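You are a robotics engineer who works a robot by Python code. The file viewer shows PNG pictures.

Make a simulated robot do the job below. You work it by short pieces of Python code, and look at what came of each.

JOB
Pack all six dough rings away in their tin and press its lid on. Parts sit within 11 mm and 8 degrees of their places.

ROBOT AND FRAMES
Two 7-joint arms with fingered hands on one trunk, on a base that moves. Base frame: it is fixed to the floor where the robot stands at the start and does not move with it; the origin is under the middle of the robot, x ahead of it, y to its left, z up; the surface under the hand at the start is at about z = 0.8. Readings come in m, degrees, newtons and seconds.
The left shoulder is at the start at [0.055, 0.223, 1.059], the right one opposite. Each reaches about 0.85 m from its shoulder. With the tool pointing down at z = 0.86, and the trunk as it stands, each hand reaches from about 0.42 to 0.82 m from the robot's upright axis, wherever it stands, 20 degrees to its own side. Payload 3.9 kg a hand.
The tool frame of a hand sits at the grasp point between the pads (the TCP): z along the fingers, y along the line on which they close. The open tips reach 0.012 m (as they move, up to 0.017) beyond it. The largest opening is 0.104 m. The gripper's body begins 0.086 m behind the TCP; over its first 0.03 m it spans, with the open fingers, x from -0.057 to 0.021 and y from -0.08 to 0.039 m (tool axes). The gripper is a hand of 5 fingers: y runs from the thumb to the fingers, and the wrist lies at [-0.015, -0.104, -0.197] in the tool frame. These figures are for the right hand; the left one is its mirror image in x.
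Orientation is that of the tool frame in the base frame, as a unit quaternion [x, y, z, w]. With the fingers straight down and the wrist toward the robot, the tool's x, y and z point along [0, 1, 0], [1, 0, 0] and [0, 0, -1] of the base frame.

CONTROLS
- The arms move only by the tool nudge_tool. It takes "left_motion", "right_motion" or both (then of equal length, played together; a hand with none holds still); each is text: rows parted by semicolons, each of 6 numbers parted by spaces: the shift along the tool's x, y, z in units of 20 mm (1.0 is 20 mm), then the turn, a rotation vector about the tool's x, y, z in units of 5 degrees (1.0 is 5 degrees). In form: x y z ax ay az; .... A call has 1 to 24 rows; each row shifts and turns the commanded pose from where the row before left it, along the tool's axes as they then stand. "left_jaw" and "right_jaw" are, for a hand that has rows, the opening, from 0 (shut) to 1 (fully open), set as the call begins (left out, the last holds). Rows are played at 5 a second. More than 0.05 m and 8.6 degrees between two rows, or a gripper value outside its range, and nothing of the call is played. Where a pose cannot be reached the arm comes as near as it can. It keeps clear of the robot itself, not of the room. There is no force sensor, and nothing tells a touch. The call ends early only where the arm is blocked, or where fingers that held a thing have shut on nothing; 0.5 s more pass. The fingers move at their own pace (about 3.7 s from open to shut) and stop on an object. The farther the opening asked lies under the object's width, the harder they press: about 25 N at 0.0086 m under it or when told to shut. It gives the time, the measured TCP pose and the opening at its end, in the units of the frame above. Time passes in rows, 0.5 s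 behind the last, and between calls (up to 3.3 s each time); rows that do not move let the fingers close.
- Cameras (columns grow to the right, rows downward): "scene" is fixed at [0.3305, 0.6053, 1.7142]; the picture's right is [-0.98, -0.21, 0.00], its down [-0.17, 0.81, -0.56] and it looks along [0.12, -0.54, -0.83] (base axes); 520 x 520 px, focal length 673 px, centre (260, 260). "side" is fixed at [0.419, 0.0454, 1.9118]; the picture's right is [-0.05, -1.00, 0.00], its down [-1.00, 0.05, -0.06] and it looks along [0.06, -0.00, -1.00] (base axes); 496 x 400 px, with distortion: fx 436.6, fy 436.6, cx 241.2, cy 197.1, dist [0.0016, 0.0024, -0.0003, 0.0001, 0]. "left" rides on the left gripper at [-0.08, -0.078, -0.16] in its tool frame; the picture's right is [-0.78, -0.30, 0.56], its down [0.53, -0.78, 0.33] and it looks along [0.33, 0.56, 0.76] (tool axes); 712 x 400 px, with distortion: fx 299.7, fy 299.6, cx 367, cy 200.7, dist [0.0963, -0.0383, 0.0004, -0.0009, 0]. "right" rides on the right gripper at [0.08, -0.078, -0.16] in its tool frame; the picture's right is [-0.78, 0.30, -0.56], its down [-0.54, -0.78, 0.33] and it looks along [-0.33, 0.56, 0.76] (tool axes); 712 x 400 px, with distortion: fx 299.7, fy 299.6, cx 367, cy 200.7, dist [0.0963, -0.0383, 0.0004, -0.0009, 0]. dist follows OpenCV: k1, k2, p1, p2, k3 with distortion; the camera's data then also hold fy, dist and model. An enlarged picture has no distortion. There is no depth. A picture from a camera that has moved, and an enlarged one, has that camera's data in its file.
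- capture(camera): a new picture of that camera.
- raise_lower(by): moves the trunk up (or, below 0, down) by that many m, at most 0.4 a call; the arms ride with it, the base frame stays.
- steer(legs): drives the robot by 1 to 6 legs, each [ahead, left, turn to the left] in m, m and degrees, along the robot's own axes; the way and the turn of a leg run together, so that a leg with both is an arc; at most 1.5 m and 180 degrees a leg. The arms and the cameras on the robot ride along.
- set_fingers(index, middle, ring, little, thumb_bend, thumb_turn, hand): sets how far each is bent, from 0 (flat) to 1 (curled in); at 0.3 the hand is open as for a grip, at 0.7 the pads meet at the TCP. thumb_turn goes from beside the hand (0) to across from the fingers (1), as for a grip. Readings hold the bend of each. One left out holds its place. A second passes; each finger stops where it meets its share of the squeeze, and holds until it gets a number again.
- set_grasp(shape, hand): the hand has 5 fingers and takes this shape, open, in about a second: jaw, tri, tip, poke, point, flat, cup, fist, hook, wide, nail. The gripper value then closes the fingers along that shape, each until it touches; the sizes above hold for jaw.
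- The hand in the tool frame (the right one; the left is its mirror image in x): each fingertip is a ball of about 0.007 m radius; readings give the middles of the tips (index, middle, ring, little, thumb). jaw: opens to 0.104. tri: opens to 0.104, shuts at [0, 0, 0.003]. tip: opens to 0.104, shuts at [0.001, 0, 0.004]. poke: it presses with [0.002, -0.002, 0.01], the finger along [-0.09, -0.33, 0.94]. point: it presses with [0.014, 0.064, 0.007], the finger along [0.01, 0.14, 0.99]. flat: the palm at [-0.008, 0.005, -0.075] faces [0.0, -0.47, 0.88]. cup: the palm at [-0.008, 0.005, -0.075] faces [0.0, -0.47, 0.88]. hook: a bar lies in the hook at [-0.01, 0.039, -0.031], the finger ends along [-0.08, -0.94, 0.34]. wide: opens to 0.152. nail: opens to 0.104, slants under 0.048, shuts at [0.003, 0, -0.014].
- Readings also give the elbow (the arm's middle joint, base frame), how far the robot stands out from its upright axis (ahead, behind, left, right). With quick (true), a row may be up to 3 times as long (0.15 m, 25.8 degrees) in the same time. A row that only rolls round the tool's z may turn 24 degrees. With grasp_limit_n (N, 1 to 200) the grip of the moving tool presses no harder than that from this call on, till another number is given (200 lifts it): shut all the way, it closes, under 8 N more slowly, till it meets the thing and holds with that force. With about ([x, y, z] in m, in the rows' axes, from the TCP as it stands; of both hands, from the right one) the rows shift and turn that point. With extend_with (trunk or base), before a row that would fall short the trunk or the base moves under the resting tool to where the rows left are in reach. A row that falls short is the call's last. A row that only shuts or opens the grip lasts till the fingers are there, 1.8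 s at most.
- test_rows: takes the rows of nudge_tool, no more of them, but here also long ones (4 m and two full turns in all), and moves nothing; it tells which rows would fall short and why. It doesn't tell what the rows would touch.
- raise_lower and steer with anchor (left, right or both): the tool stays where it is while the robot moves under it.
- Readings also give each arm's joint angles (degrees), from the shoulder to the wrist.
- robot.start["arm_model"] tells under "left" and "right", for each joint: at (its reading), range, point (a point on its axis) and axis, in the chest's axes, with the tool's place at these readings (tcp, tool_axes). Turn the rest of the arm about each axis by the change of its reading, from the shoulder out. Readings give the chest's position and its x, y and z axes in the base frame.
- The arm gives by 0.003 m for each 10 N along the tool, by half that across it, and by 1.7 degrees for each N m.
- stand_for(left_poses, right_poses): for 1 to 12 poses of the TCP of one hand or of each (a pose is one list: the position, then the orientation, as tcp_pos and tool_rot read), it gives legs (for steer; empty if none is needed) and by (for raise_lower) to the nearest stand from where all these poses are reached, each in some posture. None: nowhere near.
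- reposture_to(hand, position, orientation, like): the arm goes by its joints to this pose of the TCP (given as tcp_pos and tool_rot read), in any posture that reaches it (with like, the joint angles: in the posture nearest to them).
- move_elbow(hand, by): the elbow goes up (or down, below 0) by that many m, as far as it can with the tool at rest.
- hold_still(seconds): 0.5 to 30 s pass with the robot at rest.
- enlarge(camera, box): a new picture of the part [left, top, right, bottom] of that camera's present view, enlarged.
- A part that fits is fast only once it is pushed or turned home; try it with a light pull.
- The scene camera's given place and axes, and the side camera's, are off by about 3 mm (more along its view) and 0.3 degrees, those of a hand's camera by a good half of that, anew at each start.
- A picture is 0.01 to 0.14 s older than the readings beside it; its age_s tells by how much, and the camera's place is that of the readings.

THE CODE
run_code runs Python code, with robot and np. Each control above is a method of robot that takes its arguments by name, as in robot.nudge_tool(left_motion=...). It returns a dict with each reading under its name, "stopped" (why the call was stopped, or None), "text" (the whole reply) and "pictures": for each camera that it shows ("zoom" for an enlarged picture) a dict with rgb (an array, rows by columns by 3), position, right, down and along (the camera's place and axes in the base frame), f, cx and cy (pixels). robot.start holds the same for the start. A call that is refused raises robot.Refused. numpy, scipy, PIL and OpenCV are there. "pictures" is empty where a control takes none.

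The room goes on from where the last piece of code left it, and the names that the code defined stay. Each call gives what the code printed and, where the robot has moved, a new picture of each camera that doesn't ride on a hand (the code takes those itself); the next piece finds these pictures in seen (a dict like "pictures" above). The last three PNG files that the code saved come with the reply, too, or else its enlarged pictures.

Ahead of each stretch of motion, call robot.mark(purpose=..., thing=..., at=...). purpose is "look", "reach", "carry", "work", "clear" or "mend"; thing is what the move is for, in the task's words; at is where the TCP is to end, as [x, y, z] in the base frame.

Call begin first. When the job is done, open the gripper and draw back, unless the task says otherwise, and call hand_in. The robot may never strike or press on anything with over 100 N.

Request:
begin()

```text
The code runs in /workdir/runs/start0.
time_s: 0.0
left_tcp_pos: [0.3967, 0.4279, 1.0493]
left_tool_rot: [0.707, 0.707, 0.0, 0.0]
left_opening: 0.1034
left_shape: jaw
left_bend: [0.3, 0.3, 0.3, 0.3, 0.3, 0.97]
left_fingertips: [[-0.0066, 0.0579, 0.003], [0.0112, 0.0594, 0.004], [0.0278, 0.0601, 0.0004], [0.0434, 0.057, -0.0191], [0.0003, -0.0593, 0.0021]]
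left_joint angles: [28.0, 90.5, 19.0, 115.2, 90.9, -90.8, 25.4]
left_elbow: [0.0686, 0.5485, 1.074]
right_tcp_pos: [0.4318, -0.0644, 1.0986]
right_tool_rot: [0.708, 0.707, -0.001, -0.001]
right_opening: 0.1038
right_shape: jaw
right_bend: [0.3, 0.3, 0.3, 0.3, 0.3, 0.97]
right_fingertips: [[0.0057, 0.058, 0.0023], [-0.011, 0.0595, 0.0036], [-0.028, 0.0599, -0.0004], [-0.0425, 0.0573, -0.0188], [-0.0004, -0.0588, 0.0021]]
right_joint angles: [132.9, 30.7, -81.8, 111.6, -89.9, 97.1, -99.2]
right_elbow: [0.2962, -0.3735, 1.2237]
trunk travel left (down, up): [-0.183, 0.209]
robot x, y, heading: [-0.0013, -0.0008, 0.0]
stands out: [0.508, 0.421, 0.616, 0.436]
chest position: [0.0161, 0.001, 1.066]
chest axes: [[0.9878, -0.0002, -0.1559], [0.0, 1.0, -0.0015], [0.1559, 0.0015, 0.9878]]
at 0 s; pictures: scene, side
```

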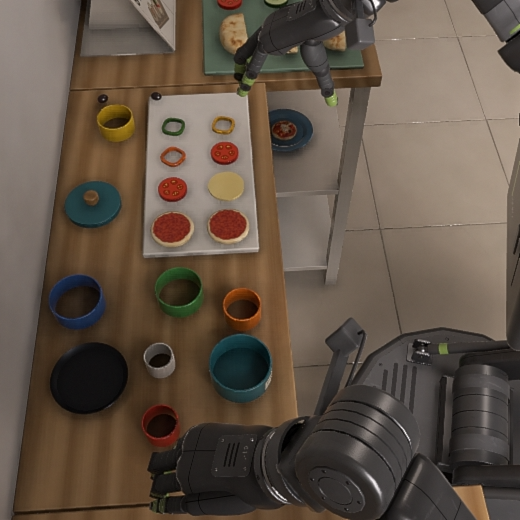

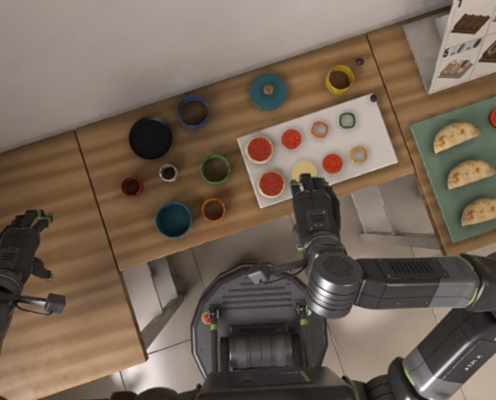

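```python
from PIL import Image
import cv2, json
print(robot.start.keys())
print(robot.start['arm_model'])
for k,v in robot.start['pictures'].items():
    print(k,{a:(b if a!='rgb' else b.shape) for a,b in v.items()})
def save(p,name,scale=1):
    im=Image.fromarray(p['rgb'] if isinstance(p,dict) else p)
    if scale!=1: im=im.resize((int(im.width*scale),int(im.height*scale)),Image.LANCZOS)
    im.save(name)
r=robot.enlarge(camera='scene',box=[30,250,290,470]); z1=r['pictures']['zoom']; print({a:(b if a!='rgb' else b.shape) for a,b in z1.items()})
r=robot.enlarge(camera='side',box=[110,80,260,250]); z2=r['pictures']['zoom']; print({a:(b if a!='rgb' else b.shape) for a,b in z2.items()})
r=robot.enlarge(camera='scene',box=[40,80,200,240]); z3=r['pictures']['zoom']
```

```text
dict_keys(['stopped', 'text', 'time_s', 'left_tcp_pos', 'left_tool_rot', 'left_opening', 'left_shape', 'left_bend', 'left_fingertips', 'left_joint angles', 'left_elbow', 'right_tcp_pos', 'right_tool_rot', 'right_opening', 'right_shape', 'right_bend', 'right_fingertips', 'right_joint angles', 'right_elbow', 'trunk travel left (down, up)', 'robot x, y, heading', 'stands out', 'chest position', 'chest axes', 'pictures', 'arm_model'])
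{'left': {'at': [28.01, 90.51, 18.99, 115.24, 90.87, -90.78, 25.39], 'range': [[-66.0, 170.0], [-23.0, 147.0], [-147.0, 147.0], [2.0, 144.0], [-164.0, 164.0], [-115.0, 115.0], [-172.0, 172.0]], 'point': [[0.039, 0.1519, 0.0007], [0.039, 0.2215, 0.0008], [0.0386, 0.3197, 0.0018], [0.0512, 0.549, 0.0185], [0.1167, 0.5254, 0.0886], [0.2439, 0.4371, 0.2239], [0.2834, 0.4372, 0.1857]], 'axis': [[0.0002, -1.0, -0.0015], [0.8825, -0.0005, 0.4704], [0.0044, -0.9999, -0.0093], [0.7319, 0.0095, -0.6813], [-0.6182, 0.4298, -0.6581], [-0.2977, -0.9029, -0.31], [-0.719, -0.0016, 0.695]], 'slides': [False, False, False, False, False, False, False], 'tcp': [0.3778, 0.4225, 0.0454], 'tool_axes': [[-0.0003, 1.0, 0.0019], [0.9878, 0.0, 0.1559], [0.1559, 0.002, -0.9878]]}, 'right': {'at': [132.92, 30.73, -81.84, 111.61, -89.94, 97.08, -99.2], 'range': [[-66.0, 170.0], [-23.0, 147.0], [-147.0, 147.0], [2.0, 144.0], [-164.0, 164.0], [-115.0, 115.0], [-172.0, 172.0]], 'point': [[0.0391, -0.1551, 0.0003], [0.0391, -0.2246, 0.0002], [0.1009, -0.2749, 0.0577], [0.2506, -0.3753, 0.2009], [0.2665, -0.2838, 0.2347], [0.2711, -0.0825, 0.2764], [0.3106, -0.0824, 0.2381]], 'axis': [[0.0002, -1.0, -0.0015], [0.6816, 0.0012, -0.7317], [0.6291, -0.5117, 0.5852], [-0.7277, -0.1231, 0.6747], [0.0222, 0.979, 0.2026], [-0.6863, 0.1623, -0.709], [0.7187, 0.0017, -0.6953]], 'slides': [False, False, False, False, False, False, False], 'tcp': [0.4049, -0.067, 0.0978], 'tool_axes': [[0.0005, 1.0, 0.0029], [0.9878, -0.0009, 0.1555], [0.1555, 0.0028, -0.9878]]}}
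scene {'position': array([0.3305, 0.6053, 1.7142]), 'right': array([-0.9782, -0.2079,  0.    ]), 'down': array([-0.1728,  0.8132, -0.5557]), 'along': array([ 0.1155, -0.5435, -0.8314]), 'f': 672.9, 'cx': 260.0, 'cy': 260.0, 'age_s': 0.079, 'rgb': (520, 520, 3)}
right {'position': array([0.3545, 0.0172, 1.2565]), 'right': array([ 0.2968, -0.7761,  0.5564]), 'down': array([-0.7776, -0.5347, -0.3309]), 'along': array([ 0.5543, -0.3345, -0.7622]), 'f': 299.7, 'cx': 367.0, 'cy': 200.7, 'fy': 299.6, 'dist': array([ 0.0963, -0.0383,  0.0004, -0.0009,  0.    ]), 'model': 'radial', 'age_s': 0.031, 'rgb': (400, 712, 3)}
left {'position': array([0.3199, 0.3457, 1.2092]), 'right': array([-0.2962, -0.7769, -0.5556]), 'down': array([-0.7771,  0.5342, -0.3328]), 'along': array([ 0.5553,  0.3332, -0.7619]), 'f': 299.7, 'cx': 367.0, 'cy': 200.7, 'fy': 299.6, 'dist': array([ 0.0963, -0.0383,  0.0004, -0.0009,  0.    ]), 'model': 'radial', 'age_s': 0.04, 'rgb': (400, 712, 3)}
side {'position': array([0.419 , 0.0454, 1.9118]), 'right': array([-0.0544, -0.9985,  0.    ]), 'down': array([-0.9964,  0.0543, -0.0649]), 'along': array([ 0.0648, -0.0035, -0.9979]), 'f': 436.6, 'cx': 241.2, 'cy': 197.1, 'fy': 436.6, 'dist': array([ 0.0016,  0.0024, -0.0003,  0.0001,  0.    ]), 'model': 'radial', 'age_s': 0.067, 'rgb': (400, 496, 3)}
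{'position': array([0.3305, 0.6053, 1.7142]), 'right': array([-0.9782, -0.2079,  0.    ]), 'down': array([-0.1728,  0.8132, -0.5557]), 'along': array([ 0.1155, -0.5435, -0.8314]), 'f': 1345.9, 'cx': 460.0, 'cy': 60.0, 'age_s': 0.079, 'rgb': (520, 520, 3)}
{'position': array([0.419 , 0.0454, 1.9118]), 'right': array([-0.0544, -0.9985,  0.    ]), 'down': array([-0.9964,  0.0543, -0.0649]), 'along': array([ 0.0648, -0.0035, -0.9979]), 'f': 1012.9, 'cx': 378.3, 'cy': 271.4, 'age_s': 0.067, 'rgb': (394, 496, 3)}
at 0 s; pictures: 002_zoom.png, 003_zoom.png, 004_zoom.png
```

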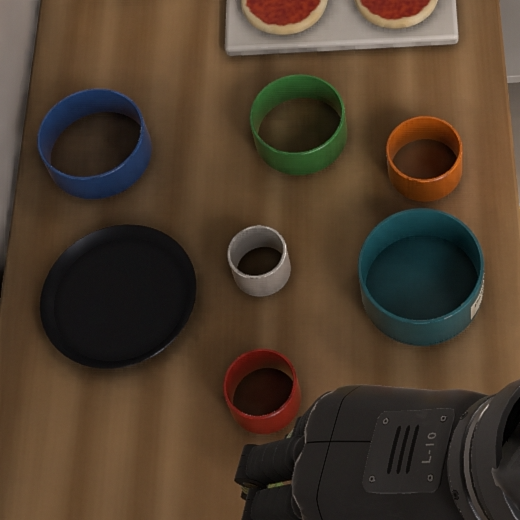

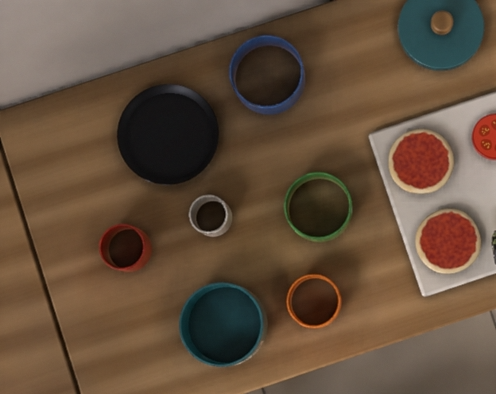

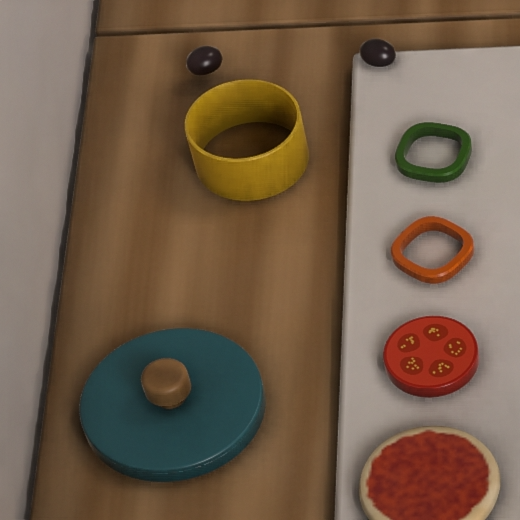

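```python
save(robot.start['pictures']['left'],'l0.png',1.5)
save(robot.start['pictures']['right'],'r0.png',1.5)
save(robot.start['pictures']['side'],'s0.png',2)
```

```text
at 0 s; pictures: l0.png, r0.png, s0.png
```

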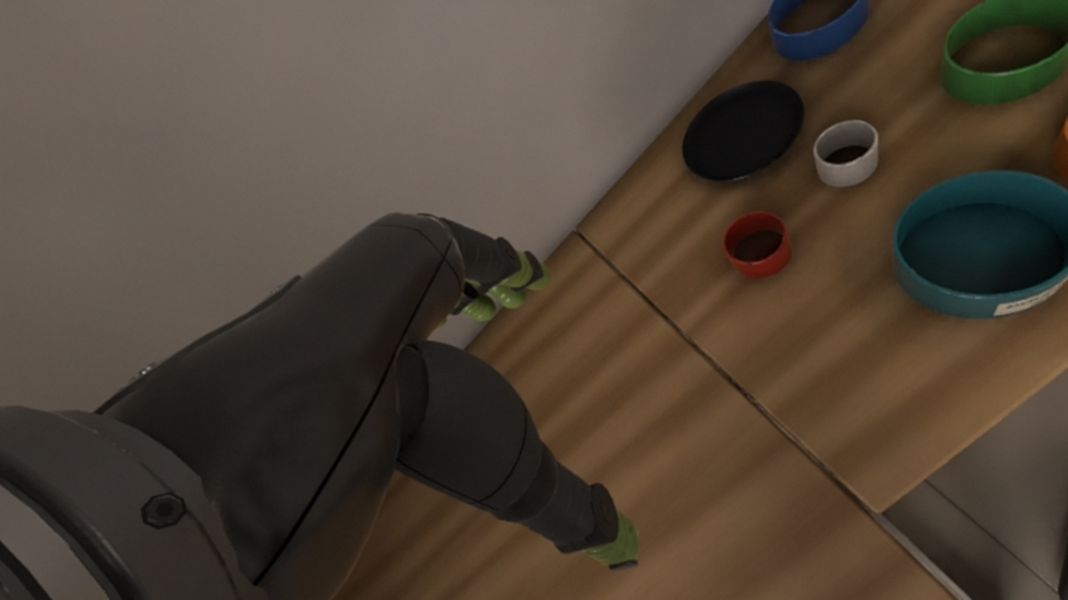

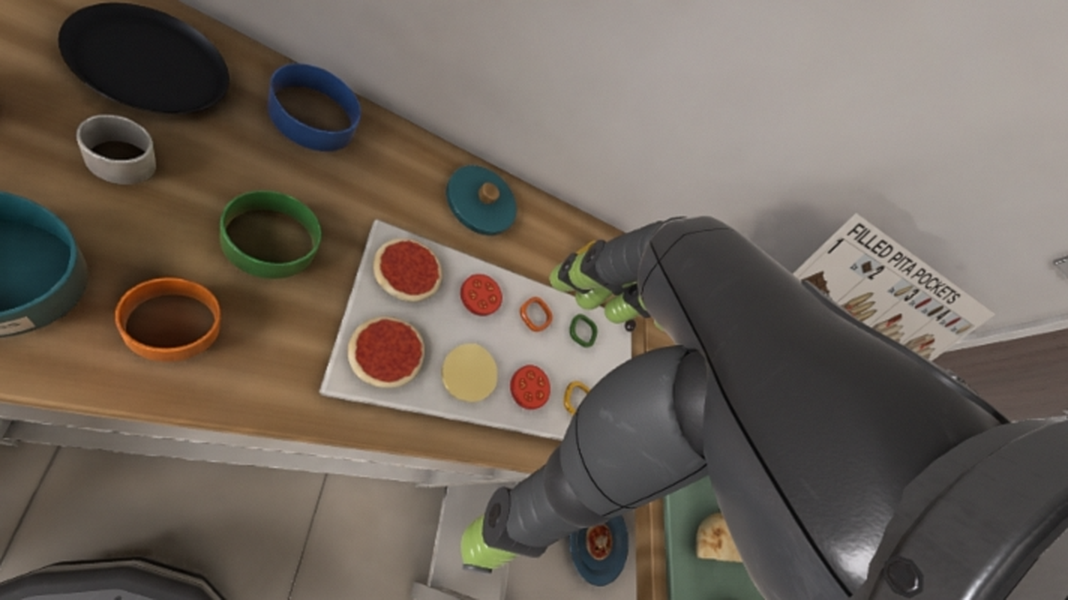

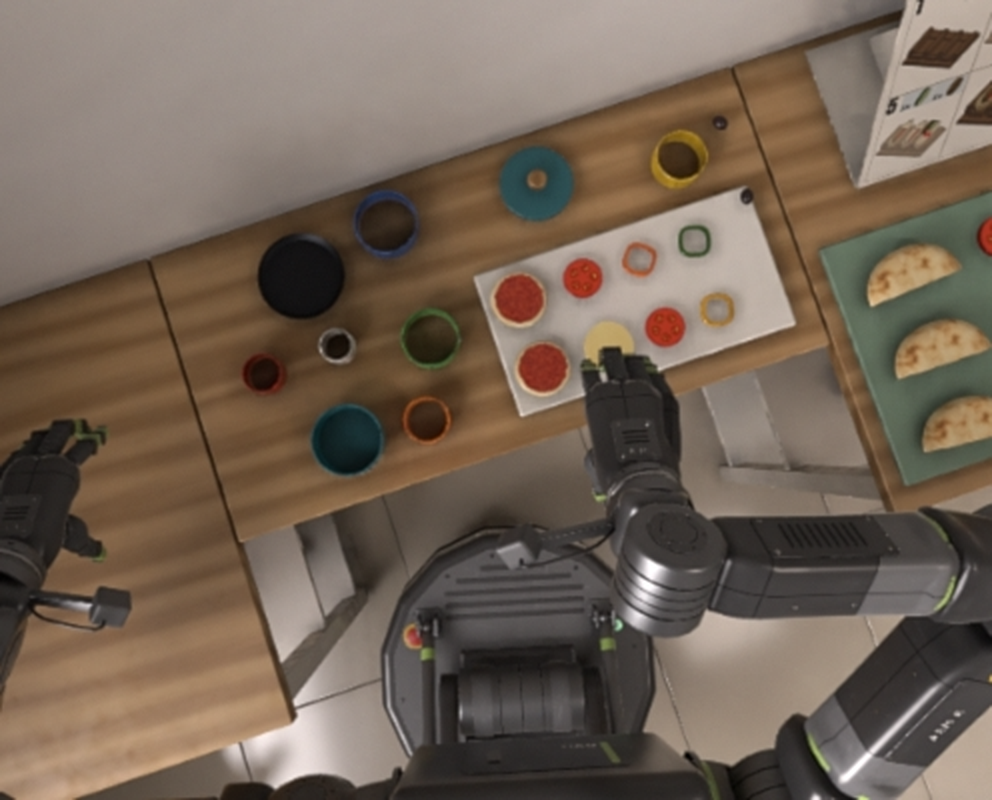

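```python
def proj(cam,P):
    P=np.atleast_2d(np.array(P,float)); d=P-np.array(cam['position'])
    x=d@cam['right']/(d@cam['along']); y=d@cam['down']/(d@cam['along'])
    if 'dist' in cam and cam['dist'] is not None:
        k1,k2,p1,p2,k3=cam['dist']; r2=x*x+y*y; rad=1+k1*r2+k2*r2**2+k3*r2**3
        x,y=x*rad+2*p1*x*y+p2*(r2+2*x*x), y*rad+p1*(r2+2*y*y)+2*p2*x*y
    return np.stack([cam['cx']+cam['f']*x, cam['cy']+cam.get('fy',cam['f'])*y],-1)
def ray(cam,uv):
    u,v=uv; x=(u-cam['cx'])/cam['f']; y=(v-cam['cy'])/cam.get('fy',cam['f'])
    if 'dist' in cam and cam['dist'] is not None:
        p=cv2.undistortPoints(np.array([[[x,y]]],float),np.eye(3),np.array(cam['dist'],float)); x,y=p[0,0]
    d=np.array(cam['along'])+x*np.array(cam['right'])+y*np.array(cam['down']); return d/np.linalg.norm(d)
def onz(cam,uv,z):
    d=ray(cam,uv); p=np.array(cam['position']); return p+d*(z-p[2])/d[2]
def tri(obs):
    A=np.zeros((3,3));b=np.zeros(3)
    for cam,uv in obs:
        d=ray(cam,uv);M=np.eye(3)-np.outer(d,d);A+=M;b+=M@np.array(cam['position'])
    P=np.linalg.solve(A,b); return P,[np.round(proj(c,P)[0]-uv,1) for c,uv in obs]
S=robot.start['pictures']
pix={'tin':((240,361),(173.6,220)),'blue':((76,296),(193,110.5)),'green':((179,287),(215.5,168.5)),'orange':((242,304),(213.5,209.5)),
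'white':((158.5,356),(168,172)),'red':((160,421.5),(131,186)),'yellow':((115,117),(341,78)),'lid':((91,196),(268.5,89))}
for k,(a,b) in pix.items():
    print(k,tri([(S['scene'],a),(S['side'],b)]))
Z={}
for k,(a,b) in pix.items():
    for c,uv in (('scene',a),('side',b)):
        h=44 if c=='scene' else 33
        w=44 if c=='scene' else 41
        dv=5 if c=='scene' else 0
        r=robot.enlarge(camera=c,box=[int(uv[0]-w),int(uv[1]-h+dv),int(uv[0]+w),int(uv[1]+h+dv)])
        Z[k,c]=r['pictures']['zoom']
def mont(ims,cols):
    h=max(i.shape[0] for i in ims);w=max(i.shape[1] for i in ims);rows=(len(ims)+cols-1)//cols
    M=np.zeros((h*rows,w*cols,3),np.uint8)
    for n,i in enumerate(ims): M[n//cols*h:n//cols*h+i.shape[0],n%cols*w:n%cols*w+i.shape[1]]=i
    return M
save(mont([Z[k,'scene']['rgb'] for k in pix],4),'m1.png')
save(mont([Z[k,'side']['rgb'] for k in pix],4),'m2.png')
```

```text
tin (array([0.44238923, 0.20986053, 0.84341716]), [array([0.7, 0.1]), array([-0.1, -0.4])])
blue (array([0.71367809, 0.15073352, 0.83090963]), [array([0.1, 0.1]), array([-0. , -0.1])])
green (array([0.56457144, 0.10181771, 0.82960548]), [array([0.3, 0.1]), array([-0.1, -0.2])])
orange (array([0.46268286, 0.11185721, 0.83106195]), [array([0.3, 0.1]), array([-0.1, -0.2])])
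white (array([0.56195444, 0.22046366, 0.82951578]), [array([0.1, 0.1]), array([-0., -0.])])
red (array([0.53184867, 0.31402157, 0.82890314]), [array([-0. ,  0.1]), array([-0.,  0.])])
yellow (array([ 0.77798136, -0.22594432,  0.8312398 ]), [array([1. , 0.2]), array([-0.2, -0.7])])
lid (array([ 0.759687  , -0.04205502,  0.82790618]), [array([0.4, 0.1]), array([-0.1, -0.2])])
at 0 s; pictures: m2.png
```

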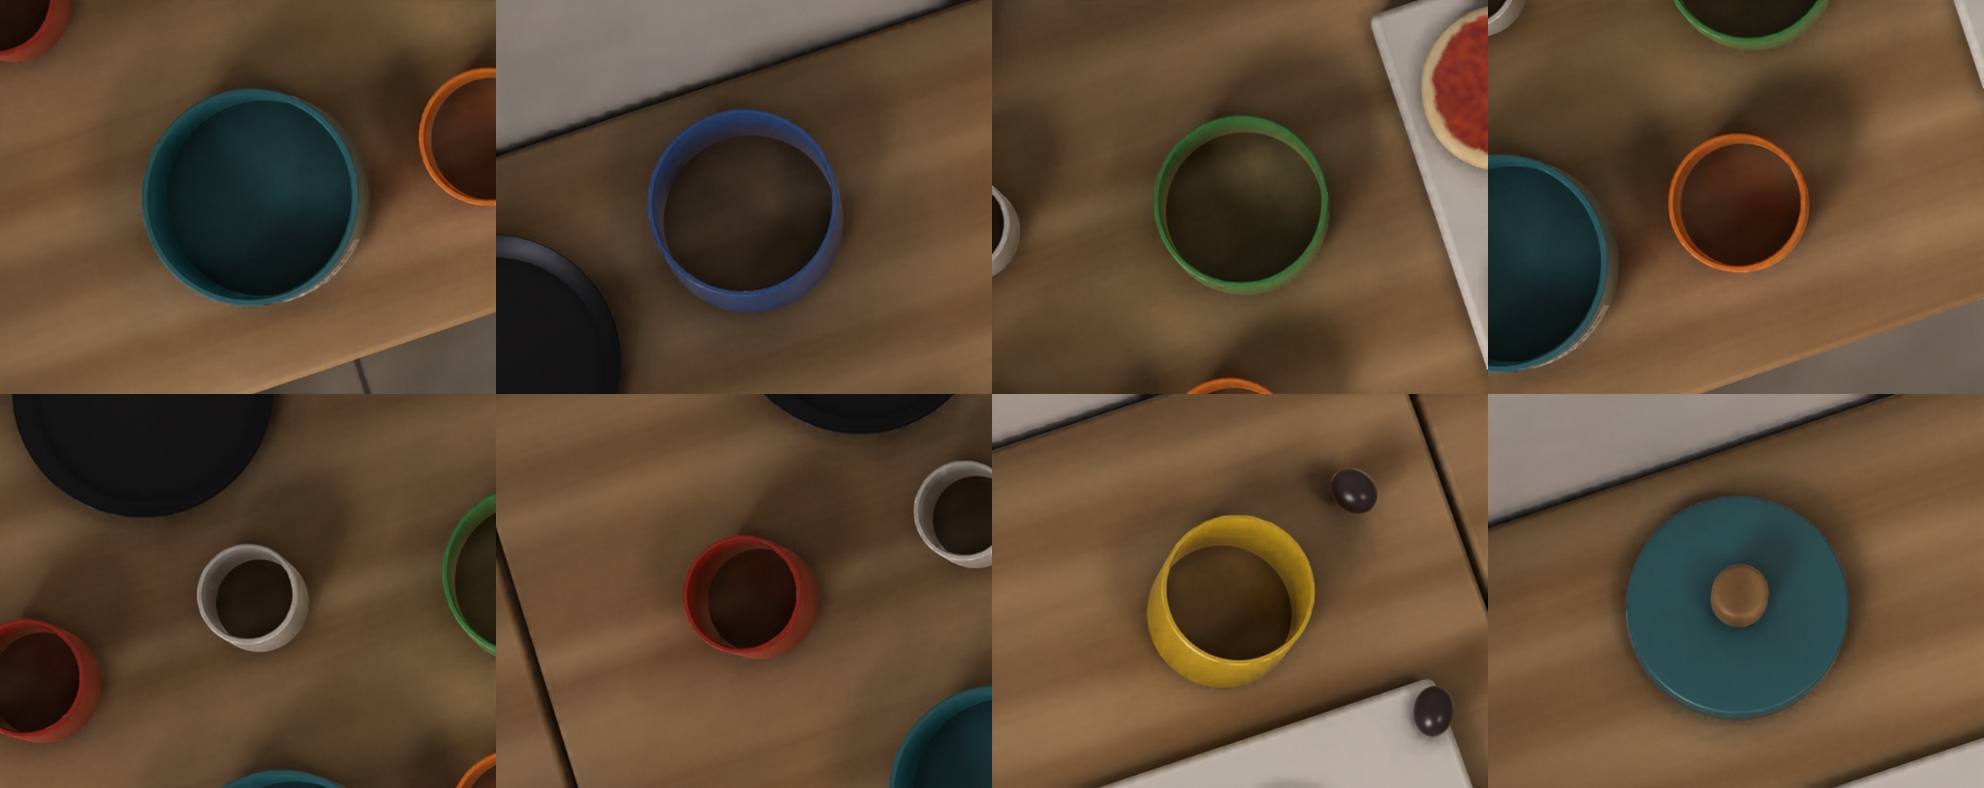

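View /workdir/runs/start0/m1.png

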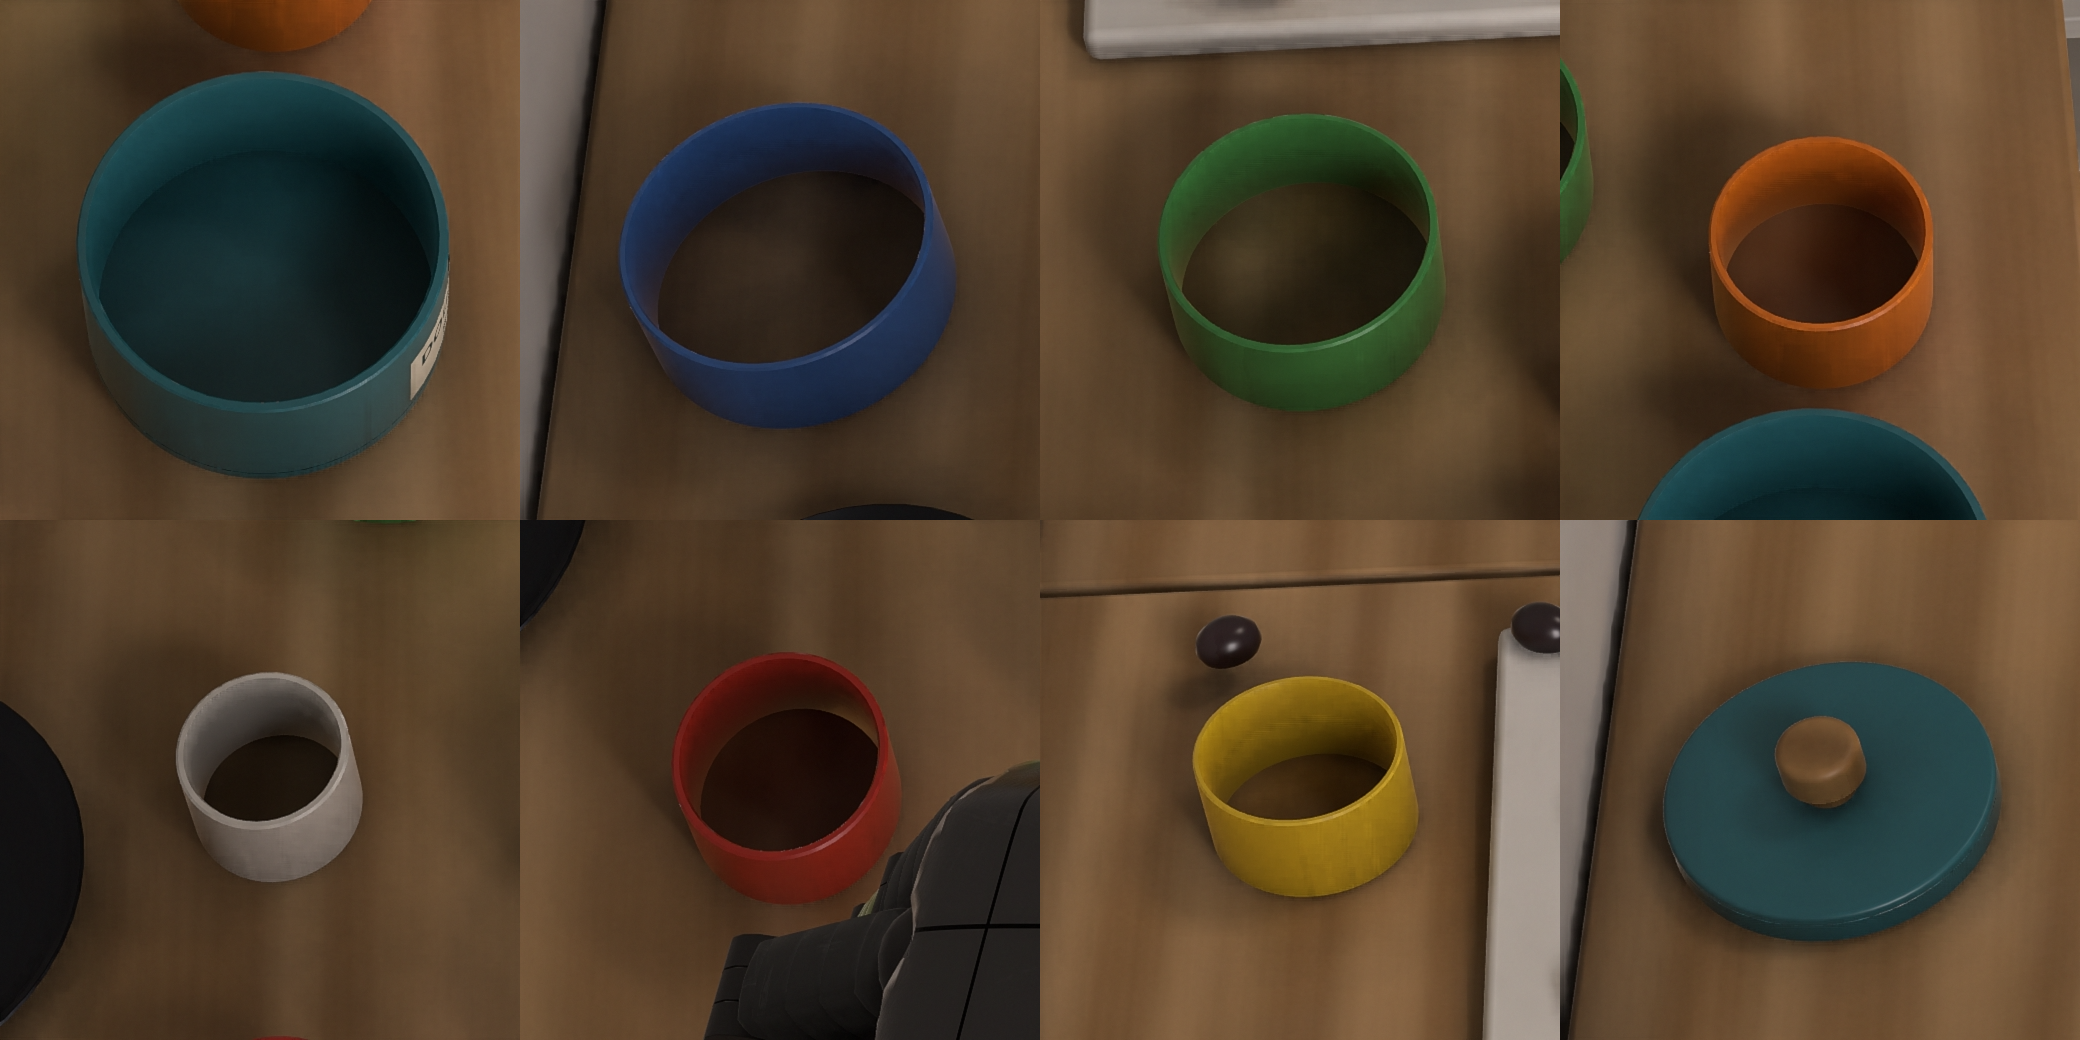

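```python
P0={k:tri([(S['scene'],a),(S['side'],b)])[0] for k,(a,b) in pix.items()}
def zoom_at(cam,camdata,P,w,h=None):
    uv=proj(camdata,P)[0]
    H,W=camdata['rgb'].shape[:2]
    if h is None: h=w*H/W
    l=int(np.clip(uv[0]-w,0,W-2*w));t=int(np.clip(uv[1]-h,0,H-2*h))
    return robot.enlarge(camera=cam,box=[l,t,int(l+2*w),int(t+2*h)])['pictures']['zoom']
for k,w in (('tin',110),('white',60),('red',60)):
    Z[k,'left']=zoom_at('left',S['left'],P0[k]-[0,0,.015],w)
for k,w in (('white',60),('blue',65),('green',65),('orange',65),('lid',60),('tin',100)):
    Z[k,'right']=zoom_at('right',S['right'],P0[k]-[0,0,.015],w)
save(mont([v['rgb'] for (k,c),v in Z.items() if c in('left','right')],3),'m3.png')
```

```text
at 0 s; pictures: none, as the robot has not moved
```

View /workdir/runs/start0/m3.png

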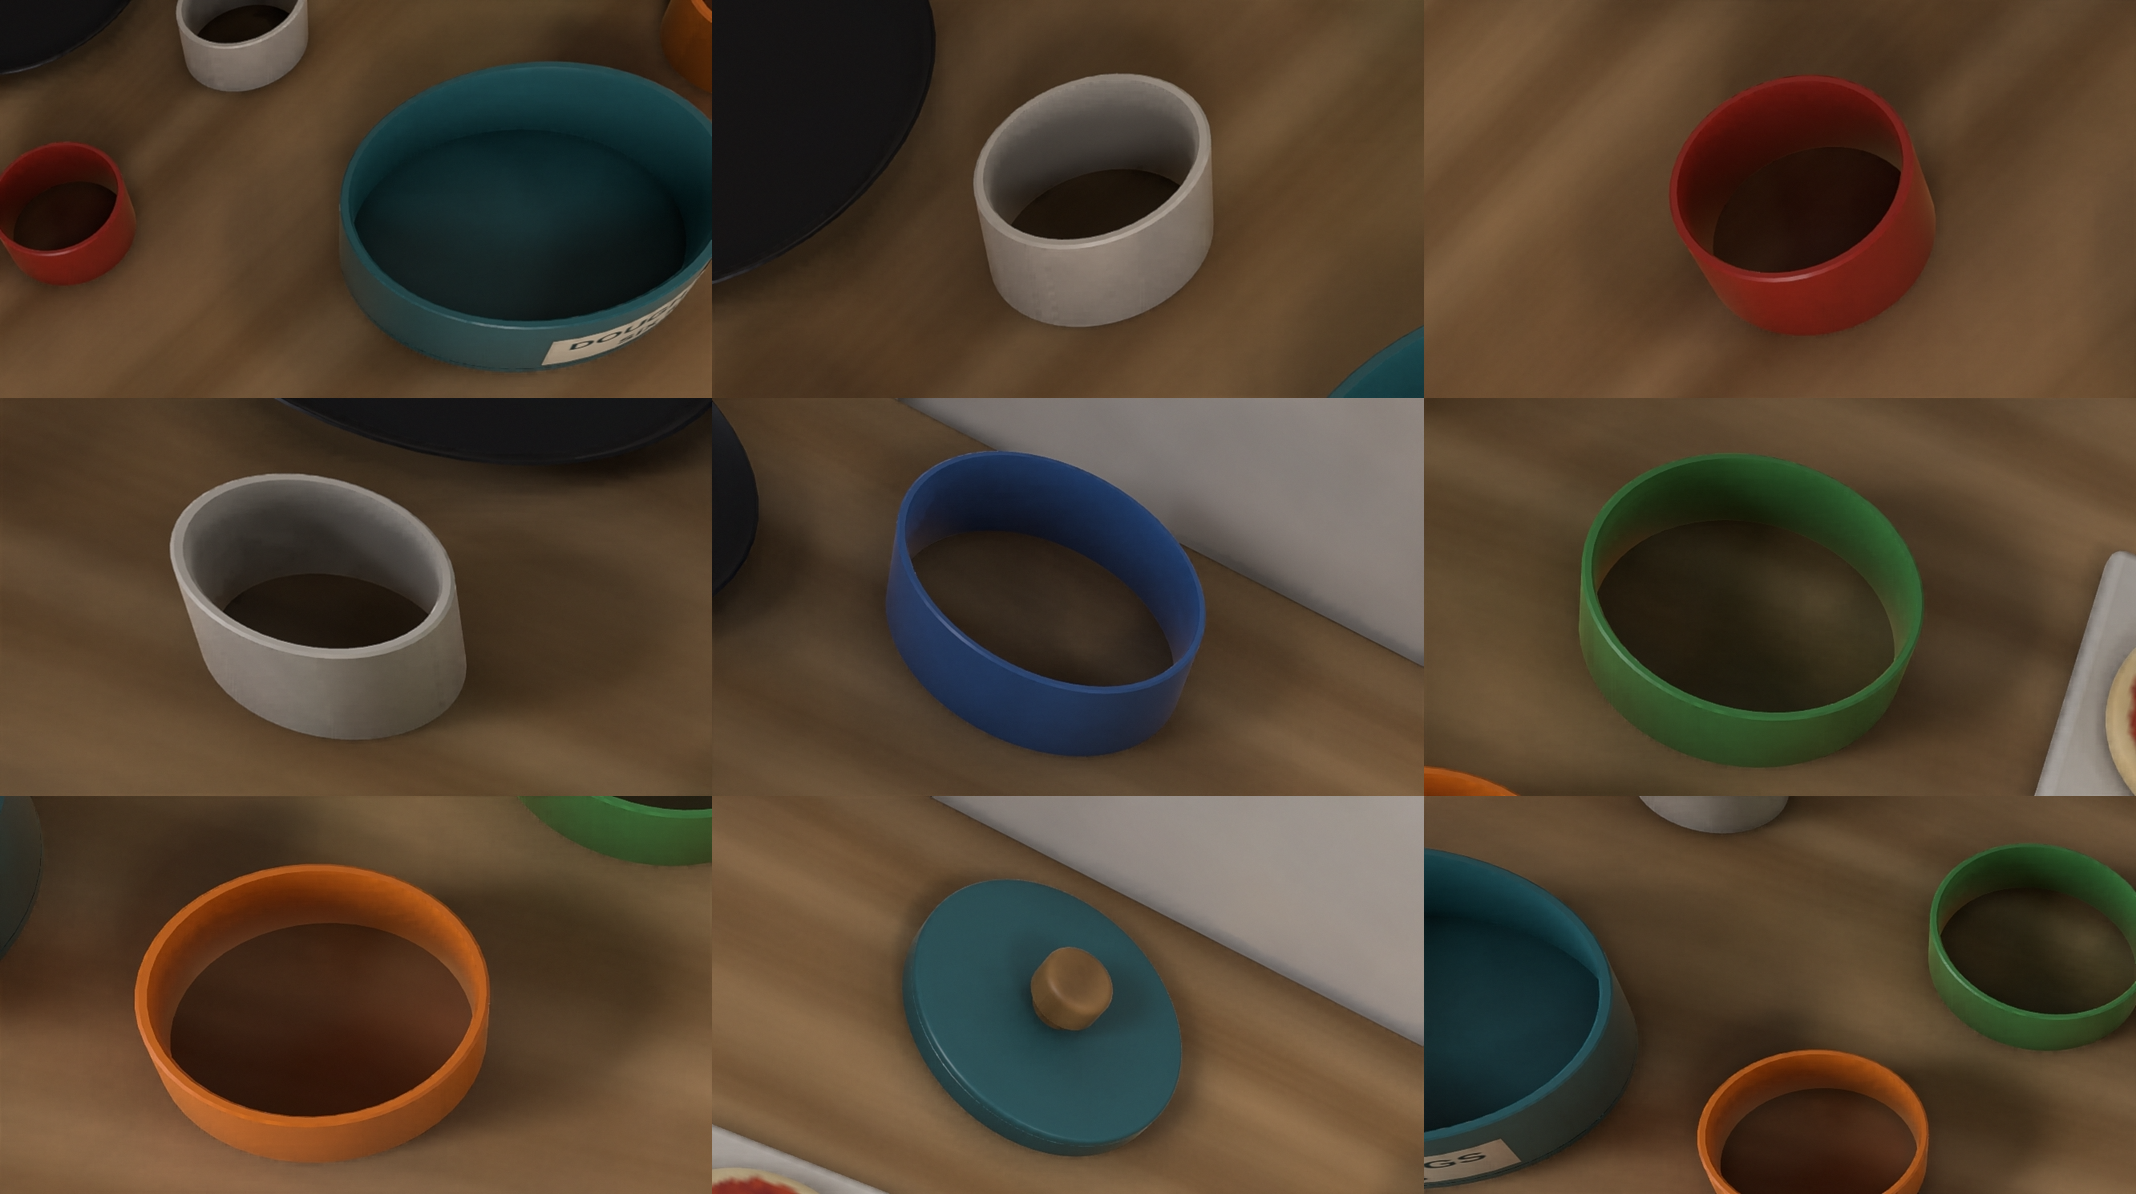

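```python
from scipy.optimize import least_squares
from scipy.spatial.transform import Rotation as Rot
from scipy import ndimage as ndi
from scipy.spatial import ConvexHull
def corr(cam,c):
    # c: 3 shift (camera axes) + 3 rotvec (camera axes)
    B=np.stack([cam['right'],cam['down'],cam['along']],1)
    B2=B@Rot.from_rotvec(c[3:]).as_matrix()
    o=dict(cam); o['position']=np.array(cam['position'])+B@c[:3]; o['right'],o['down'],o['along']=B2.T
    return o
def circ(x,y,z,r,th): return np.stack([x+r*np.cos(th),y+r*np.sin(th),z+0*th],-1)
def mask_of(k,rgb):
    hsv=cv2.cvtColor(cv2.GaussianBlur(rgb,(0,0),0.8),cv2.COLOR_RGB2HSV).astype(int);h,s,v=hsv[...,0],hsv[...,1],hsv[...,2]
    if k in('tin','lid'): m=(h>40)&(h<110)
    elif k=='blue': m=(h>100)&(h<135)&(s>60)
    elif k=='green': m=(h>32)&(h<80)
    elif k=='orange': m=(h<16)&(s>190)&(v>90)
    elif k=='red': m=((h<7)|(h>170))&(s>160)
    elif k=='white': m=(s<70)&(v>60)
    elif k=='yellow': m=(h>19)&(h<32)&(s>170)
    return m
# initial model
Mdl={'tin':[.4424,.2099,.0445],'blue':[.7137,.1507,.0395],'green':[.5646,.1018,.0365],'orange':[.4627,.1119,.029],'white':[.562,.2205,.021],'red':[.5318,.314,.025],'yellow':[.778,-.226,.0325]}
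zt=0.83; zb=0.795; ztin=0.840
camc={c:np.zeros(6) for c in ('scene','side','left','right')}
def edge_pts(cam,pts3,search,lab=None):
    # pts3: silhouette candidate pts; returns idx,target uv,normal
    uv=proj(cam,pts3); hull=ConvexHull(uv); idx=hull.vertices
    if lab is None: lab=cv2.GaussianBlur(cv2.cvtColor(cam['rgb'],cv2.COLOR_RGB2LAB).astype(np.float32),(0,0),1.0)
    out=[]
    H,W=lab.shape[:2]
    for n,i in enumerate(idx):
        a,b=uv[idx[n-1]],uv[idx[(n+1)%len(idx)]]
        t=(uv[i]-a)/np.linalg.norm(uv[i]-a)+(b-uv[i])/np.linalg.norm(b-uv[i]);t/=np.linalg.norm(t);nr=np.array([t[1],-t[0]])
        if nr@(uv[i]-uv.mean(0))<0: nr=-nr
        s=np.arange(-search,search+.01,.25);q=uv[i]+s[:,None]*nr-0.5
        if q.min()<1 or q[:,0].max()>W-2 or q[:,1].max()>H-2: continue
        prof=np.stack([ndi.map_coordinates(lab[...,c],[q[:,1],q[:,0]],order=3,prefilter=False) for c in range(3)],1)
        g=np.linalg.norm(np.gradient(prof*[.5,1,1],axis=0),axis=1)
        j=g.argmax()
        if j in(0,len(s)-1) or g[j]<0.4: continue
        out.append((i,uv[i]+s[j]*nr,nr))
    return out
TH=np.linspace(0,2*np.pi,72,endpoint=False)
names=list(Mdl); cams=list(camc)
def unpack(p):
    M={k:p[3*i:3*i+3] for i,k in enumerate(names)}; o=3*len(names)
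    return M,p[o],p[o+1],p[o+2],{c:p[o+3+6*i:o+9+6*i] for i,c in enumerate(cams)}
def pts_of(k,M,zt,zb,ztin):
    x,y,r=M[k]; return np.vstack([circ(x,y,ztin if k=='tin' else zt,r,TH),circ(x,y,zb,r,TH)])
p=np.concatenate([np.ravel([Mdl[k] for k in names]),[zt,zb,ztin],np.zeros(24)])
for search in (22,14,8,5,4,3):
    M,zt,zb,ztin,cc=unpack(p); E={}
    for (k,c),cam in Z.items():
        if k in M:
            e=edge_pts(corr(cam,cc[c]),pts_of(k,M,zt,zb,ztin),search)
            E[k,c]=(np.array([a[0] for a in e]),np.array([a[1] for a in e]),np.array([a[2] for a in e]))
    def res(p,det=False):
        M,zt,zb,ztin,cc=unpack(p);R=[]
        for (k,c),(i,t,n) in E.items():
            r=((proj(corr(Z[k,c],cc[c]),pts_of(k,M,zt,zb,ztin)[i])-t)*n).sum(1); R.append(r/2)
            if det: print(k,c,len(r),np.round(np.median(abs(r)),2),np.round(np.median(r),2))
        for c in cams:
            f=1 if c in('scene','side') else .6
            R.append(cc[c]/(f*np.array([.002,.002,.004,.003,.003,.003])))
        return np.concatenate(R)
    p=least_squares(res,p,loss='soft_l1',x_scale=1e-3).x
res(p,True)
M,zt,zb,ztin,cc=unpack(p)
np.set_printoptions(precision=4,suppress=True,linewidth=160)
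print(M,zt,zb,ztin); print(cc)
```

```text
tin scene 70 0.2 -0.01
tin side 66 0.22 -0.04
blue scene 74 0.03 -0.0
blue side 74 0.22 0.02
green scene 74 0.04 -0.02
green side 72 0.21 0.06
orange scene 74 0.24 0.01
orange side 74 0.21 0.01
white scene 74 0.21 0.01
white side 74 0.22 -0.02
red scene 74 0.18 0.02
red side 74 0.03 0.01
yellow scene 74 0.05 -0.04
yellow side 74 0.02 0.01
tin left 58 0.13 0.02
white left 74 0.2 -0.01
red left 74 0.18 -0.1
white right 74 0.2 0.01
blue right 74 0.04 -0.02
green right 74 0.03 -0.02
orange right 74 0.24 0.01
tin right 33 0.18 -0.09
{'tin': array([0.4389, 0.2104, 0.0444]), 'blue': array([0.7093, 0.1512, 0.04  ]), 'green': array([0.5605, 0.1028, 0.0362]), 'orange': array([0.4586, 0.1125, 0.0286]), 'white': array([0.5576, 0.2204, 0.021 ]), 'red': array([0.5275, 0.3141, 0.0248]), 'yellow': array([ 0.7736, -0.2251,  0.0324])} 0.8309599198049012 0.8000819729712368 0.8412055702346477
{'scene': array([ 0.0018, -0.0013,  0.0028, -0.0024,  0.0024,  0.0025]), 'side': array([ 0.0003,  0.    ,  0.0006, -0.0024, -0.0001, -0.0002]), 'left': array([-0.0005,  0.0011,  0.0012, -0.0022,  0.0002, -0.0014]), 'right': array([ 0.0006, -0.0006,  0.0015, -0.0009,  0.0012,  0.0009])}
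at 0 s; pictures: none, as the robot has not moved
```

```python
CC={c:v.copy() for c,v in cc.items()}; OBJ={k:v.copy() for k,v in M.items()}
def C(k,c): return corr(Z[k,c],CC[c])
# counter's back edge
for k,c,uv in (('blue','side',(4,157)),('blue','side',(440,15)),('lid','side',(4,130)),('lid','side',(390,4)),('blue','scene',(87,10)),('blue','scene',(18,515)),('lid','scene',(78,5)),('lid','scene',(8,510))):
    print(k,c,onz(C(k,c),uv,0.8))
print('wall side of gap')
for k,c,uv in (('blue','side',(4,148)),('lid','side',(4,122)),('blue','scene',(76,10)),('blue','scene',(8,515))):
    print(k,c,onz(C(k,c),uv,0.8))
sc=corr(S['scene'],CC['scene']);sd=corr(S['side'],CC['side'])
print('plate',tri([(sc,(89.5,377.5)),(sd,(150.5,138))]))
print('olive',tri([(C('yellow','scene'),(188,122)),(C('yellow','side'),(361,97))]))
print('olive2',tri([(C('yellow','scene'),(502,108)),(C('yellow','side'),(441,317))]))
print('front edge',onz(sd,(120,271),.8),onz(sd,(414,173),.8),onz(sd,(147,360),.8),onz(sd,(447,256),.8))
# inner radius
def ring_edge(cam,x,y,z,r0,dr=0.001,ths=TH):
    lab=cv2.GaussianBlur(cv2.cvtColor(cam['rgb'],cv2.COLOR_RGB2LAB).astype(np.float32),(0,0),0.7)
    rs=np.arange(r0-dr,r0+dr,0.00005);prof=[]
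    for r in rs:
        q=proj(cam,circ(x,y,z,r,ths))-0.5
        prof.append(np.stack([ndi.map_coordinates(lab[...,c],[q[:,1],q[:,0]],order=1) for c in range(3)],1))
    g=np.linalg.norm(np.gradient(np.array(prof),axis=0),axis=2).mean(1)
    return rs[g.argmax()]
for (k,c) in Z:
    if k in OBJ:
        x,y,r=OBJ[k];print(k,c,round(r-ring_edge(C(k,c),x,y,ztin if k=='tin' else zt,r-0.0023,0.001),5))
save(mont([cv2.resize(Z['lid','scene']['rgb'][100:460,60:480],None,fx=2,fy=2),cv2.resize(Z['lid','right']['rgb'][40:400,130:550],None,fx=2,fy=2)],2),'lid.png')
```

```text
blue side [0.7435 0.2582 0.8   ]
blue side [0.7958 0.0664 0.8   ]
lid side [0.8   0.061 0.8  ]
lid side [ 0.8467 -0.1097  0.8   ]
blue scene [0.7937 0.0771 0.8   ]
blue scene [0.7528 0.2264 0.8   ]
lid scene [ 0.8524 -0.1349  0.8   ]
lid scene [0.8026 0.0477 0.8   ]
wall side of gap
blue side [0.7474 0.258  0.8   ]
lid side [0.8035 0.0609 0.8   ]
blue scene [0.7967 0.0778 0.8   ]
blue scene [0.7553 0.2269 0.8   ]
plate (array([0.6511, 0.2643, 0.8092]), [array([-0.1,  0. ]), array([0. , 0.1])])
olive (array([ 0.8191, -0.2811,  0.8158]), [array([-0.3,  0.3]), array([-0.1,  0.2])])
olive2 (array([ 0.7219, -0.3084,  0.8154]), [array([0.4, 0.4]), array([-0.2, -0.3])])
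front edge [0.3185 0.3571 0.8   ] [ 0.5262 -0.4031  0.8   ] [0.0951 0.298  0.8   ] [ 0.3113 -0.4697  0.8   ]
tin scene 0.0023
tin side 0.0024
blue scene 0.00215
blue side 0.00235
green scene 0.00215
green side 0.00225
orange scene 0.00215
orange side 0.00215
white scene 0.0022
white side 0.00225
red scene 0.00225
red side 0.0022
yellow scene 0.00235
yellow side 0.00225
tin left 0.0021
white left 0.00225
red left 0.00215
white right 0.0022
blue right 0.00225
green right 0.0022
orange right 0.00225
tin right 0.00255
at 0 s; pictures: lid.png
```

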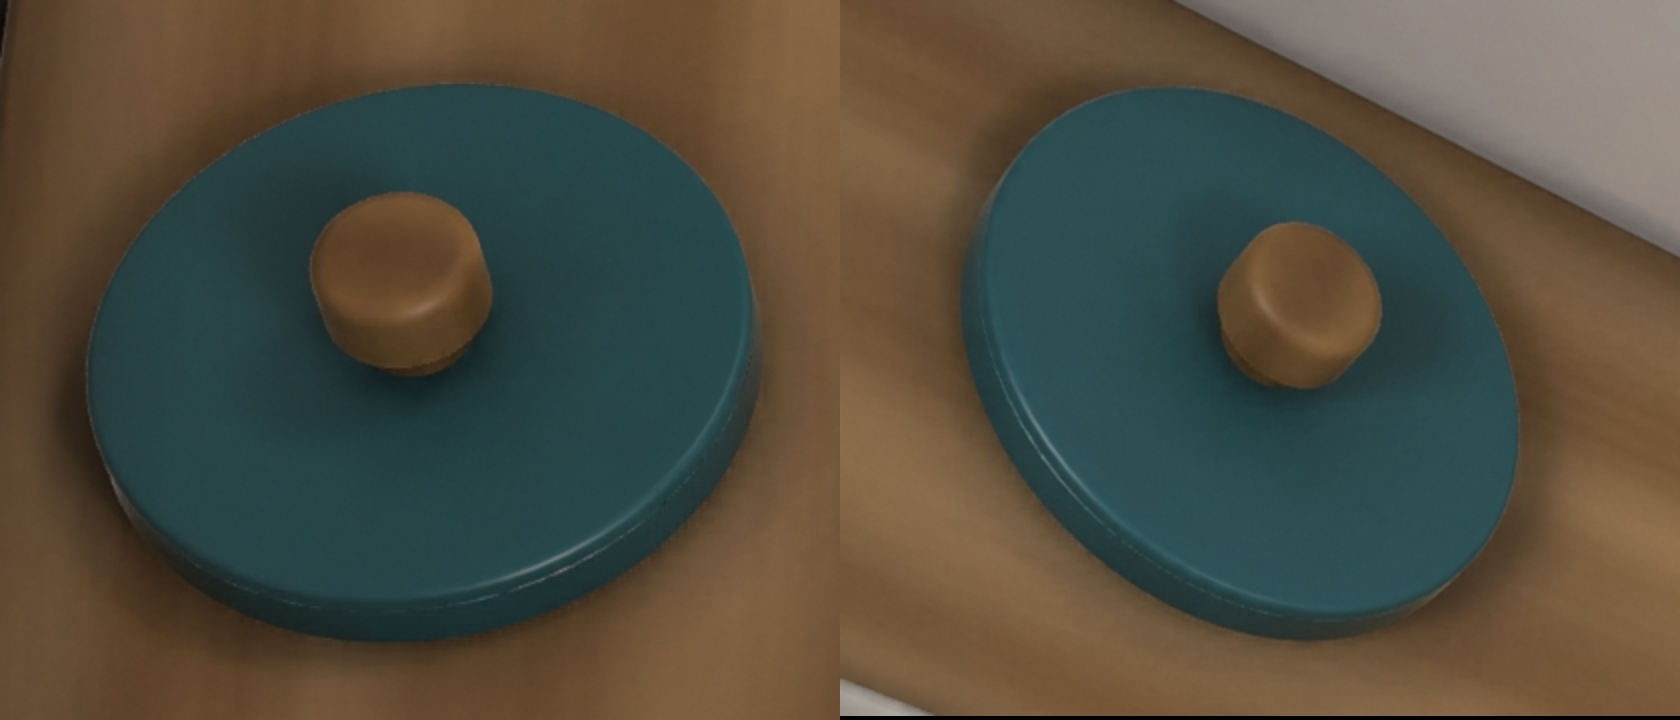

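```python
def fit_generic(p0,ptsfun,views,searches=(14,8,5,3),prior=None,verbose=True):
    p=np.array(p0,float)
    for s in searches:
        E=[]
        for cam in views:
            e=edge_pts(cam,ptsfun(p),s)
            E.append((np.array([a[0] for a in e]),np.array([a[1] for a in e]),np.array([a[2] for a in e])))
        def rs(p):
            R=[((proj(cam,ptsfun(p)[i])-t)*n).sum(1) for cam,(i,t,n) in zip(views,E) if len(i)]
            if prior: R.append(prior(p))
            return np.concatenate(R)
        p=least_squares(rs,p,loss='cauchy',f_scale=max(1,s/4),x_scale=1e-3).x
    if verbose: print('n',len(rs(p)),'med',np.median(abs(rs(p))))
    return p
V=[C('lid',c) for c in('scene','side','right')]
lidp=fit_generic([.755,-.042,.047,.812],lambda p:np.vstack([circ(p[0],p[1],p[3],p[2],TH),circ(p[0],p[1],.8,p[2],TH)]),V);print(lidp)
kn=fit_generic([lidp[0],lidp[1],.012,.830,.819],lambda p:np.vstack([circ(p[0],p[1],p[3],p[2],TH),circ(p[0],p[1],p[4],p[2],TH)]),V,(6,4,3));print(kn)

def Ryaw(psi):
    a=np.radians(psi); return np.array([[-np.sin(a),np.cos(a),0],[np.cos(a),np.sin(a),0],[0,0,-1]]).T
CMD={h:[np.array(robot.start[h+'_tcp_pos'],float),Rot.from_quat(robot.start[h+'_tool_rot']).as_matrix()] for h in('left','right')}
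def to_rows(p,R,poses):
    rows=[]
    for q,Q in poses:
        d=R.T@(q-p)/0.02; w=np.degrees(Rot.from_matrix(R.T@Q).as_rotvec())/5
        rows.append(' '.join('%.4f'%v for v in np.r_[d,w])); p,R=q,Q
    return '; '.join(rows)
def test(h,L):
    r=robot.test_rows(**{h+'_motion':to_rows(*CMD[h],[(np.array(a[:3]),Ryaw(a[3])) for a in L])}); print(r['text'])
T=OBJ['tin']
test('left',[(.709,.151,.9,60),(.709,.151,.832,60),(.709,.151,.9,60),(T[0],T[1],.9,15),(T[0],T[1],.855,15),(.5605,.1028,.9,15),(.5605,.1028,.832,15),(.4586,.1125,.9,0),(.4586,.1125,.832,0),(.5275,.314,.832,10)])
test('right',[(.7736,-.225,.9,10),(.7736,-.225,.832,10),(.7736,-.225,.9,10),(T[0],T[1],.9,45),(T[0],T[1],.855,45),(.755,-.042,.9,15),(.755,-.042,.83,15)])
```

```text
n 218 med 0.2423796513242386
[ 0.7555 -0.0424  0.0477  0.8095]
n 211 med 0.22446046779374074
[ 0.7555 -0.0425  0.0119  0.8276  0.8172]
left hand would fall short: row 1, 2, 3, 4, 6, 7, 8 (row 1: joint 1, 2 at its end (1 is at the shoulder); short by 0.123 m and 16.0 degrees; another posture of the arm reaches the last pose; with extend_with the robot looks for a place from which the rows are in reach)
left fingertips at the last pose, as now bent (base frame): [[0.585, 0.315, 0.83], [0.583, 0.332, 0.829], [0.581, 0.349, 0.833], [0.576, 0.363, 0.852], [0.469, 0.3, 0.831]]
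right hand would fall short: row 1, 2, 3 (row 1: joint 7 at its end (1 is at the shoulder); short by 0.01 m and 0.0 degrees; another posture of the arm reaches the last pose; with extend_with the robot looks for a place from which the rows are in reach)
right fingertips at the last pose, as now bent (base frame): [[0.809, -0.021, 0.828], [0.815, -0.037, 0.827], [0.819, -0.054, 0.831], [0.821, -0.069, 0.85], [0.698, -0.057, 0.829]]
at 0 s; pictures: scene, side
```

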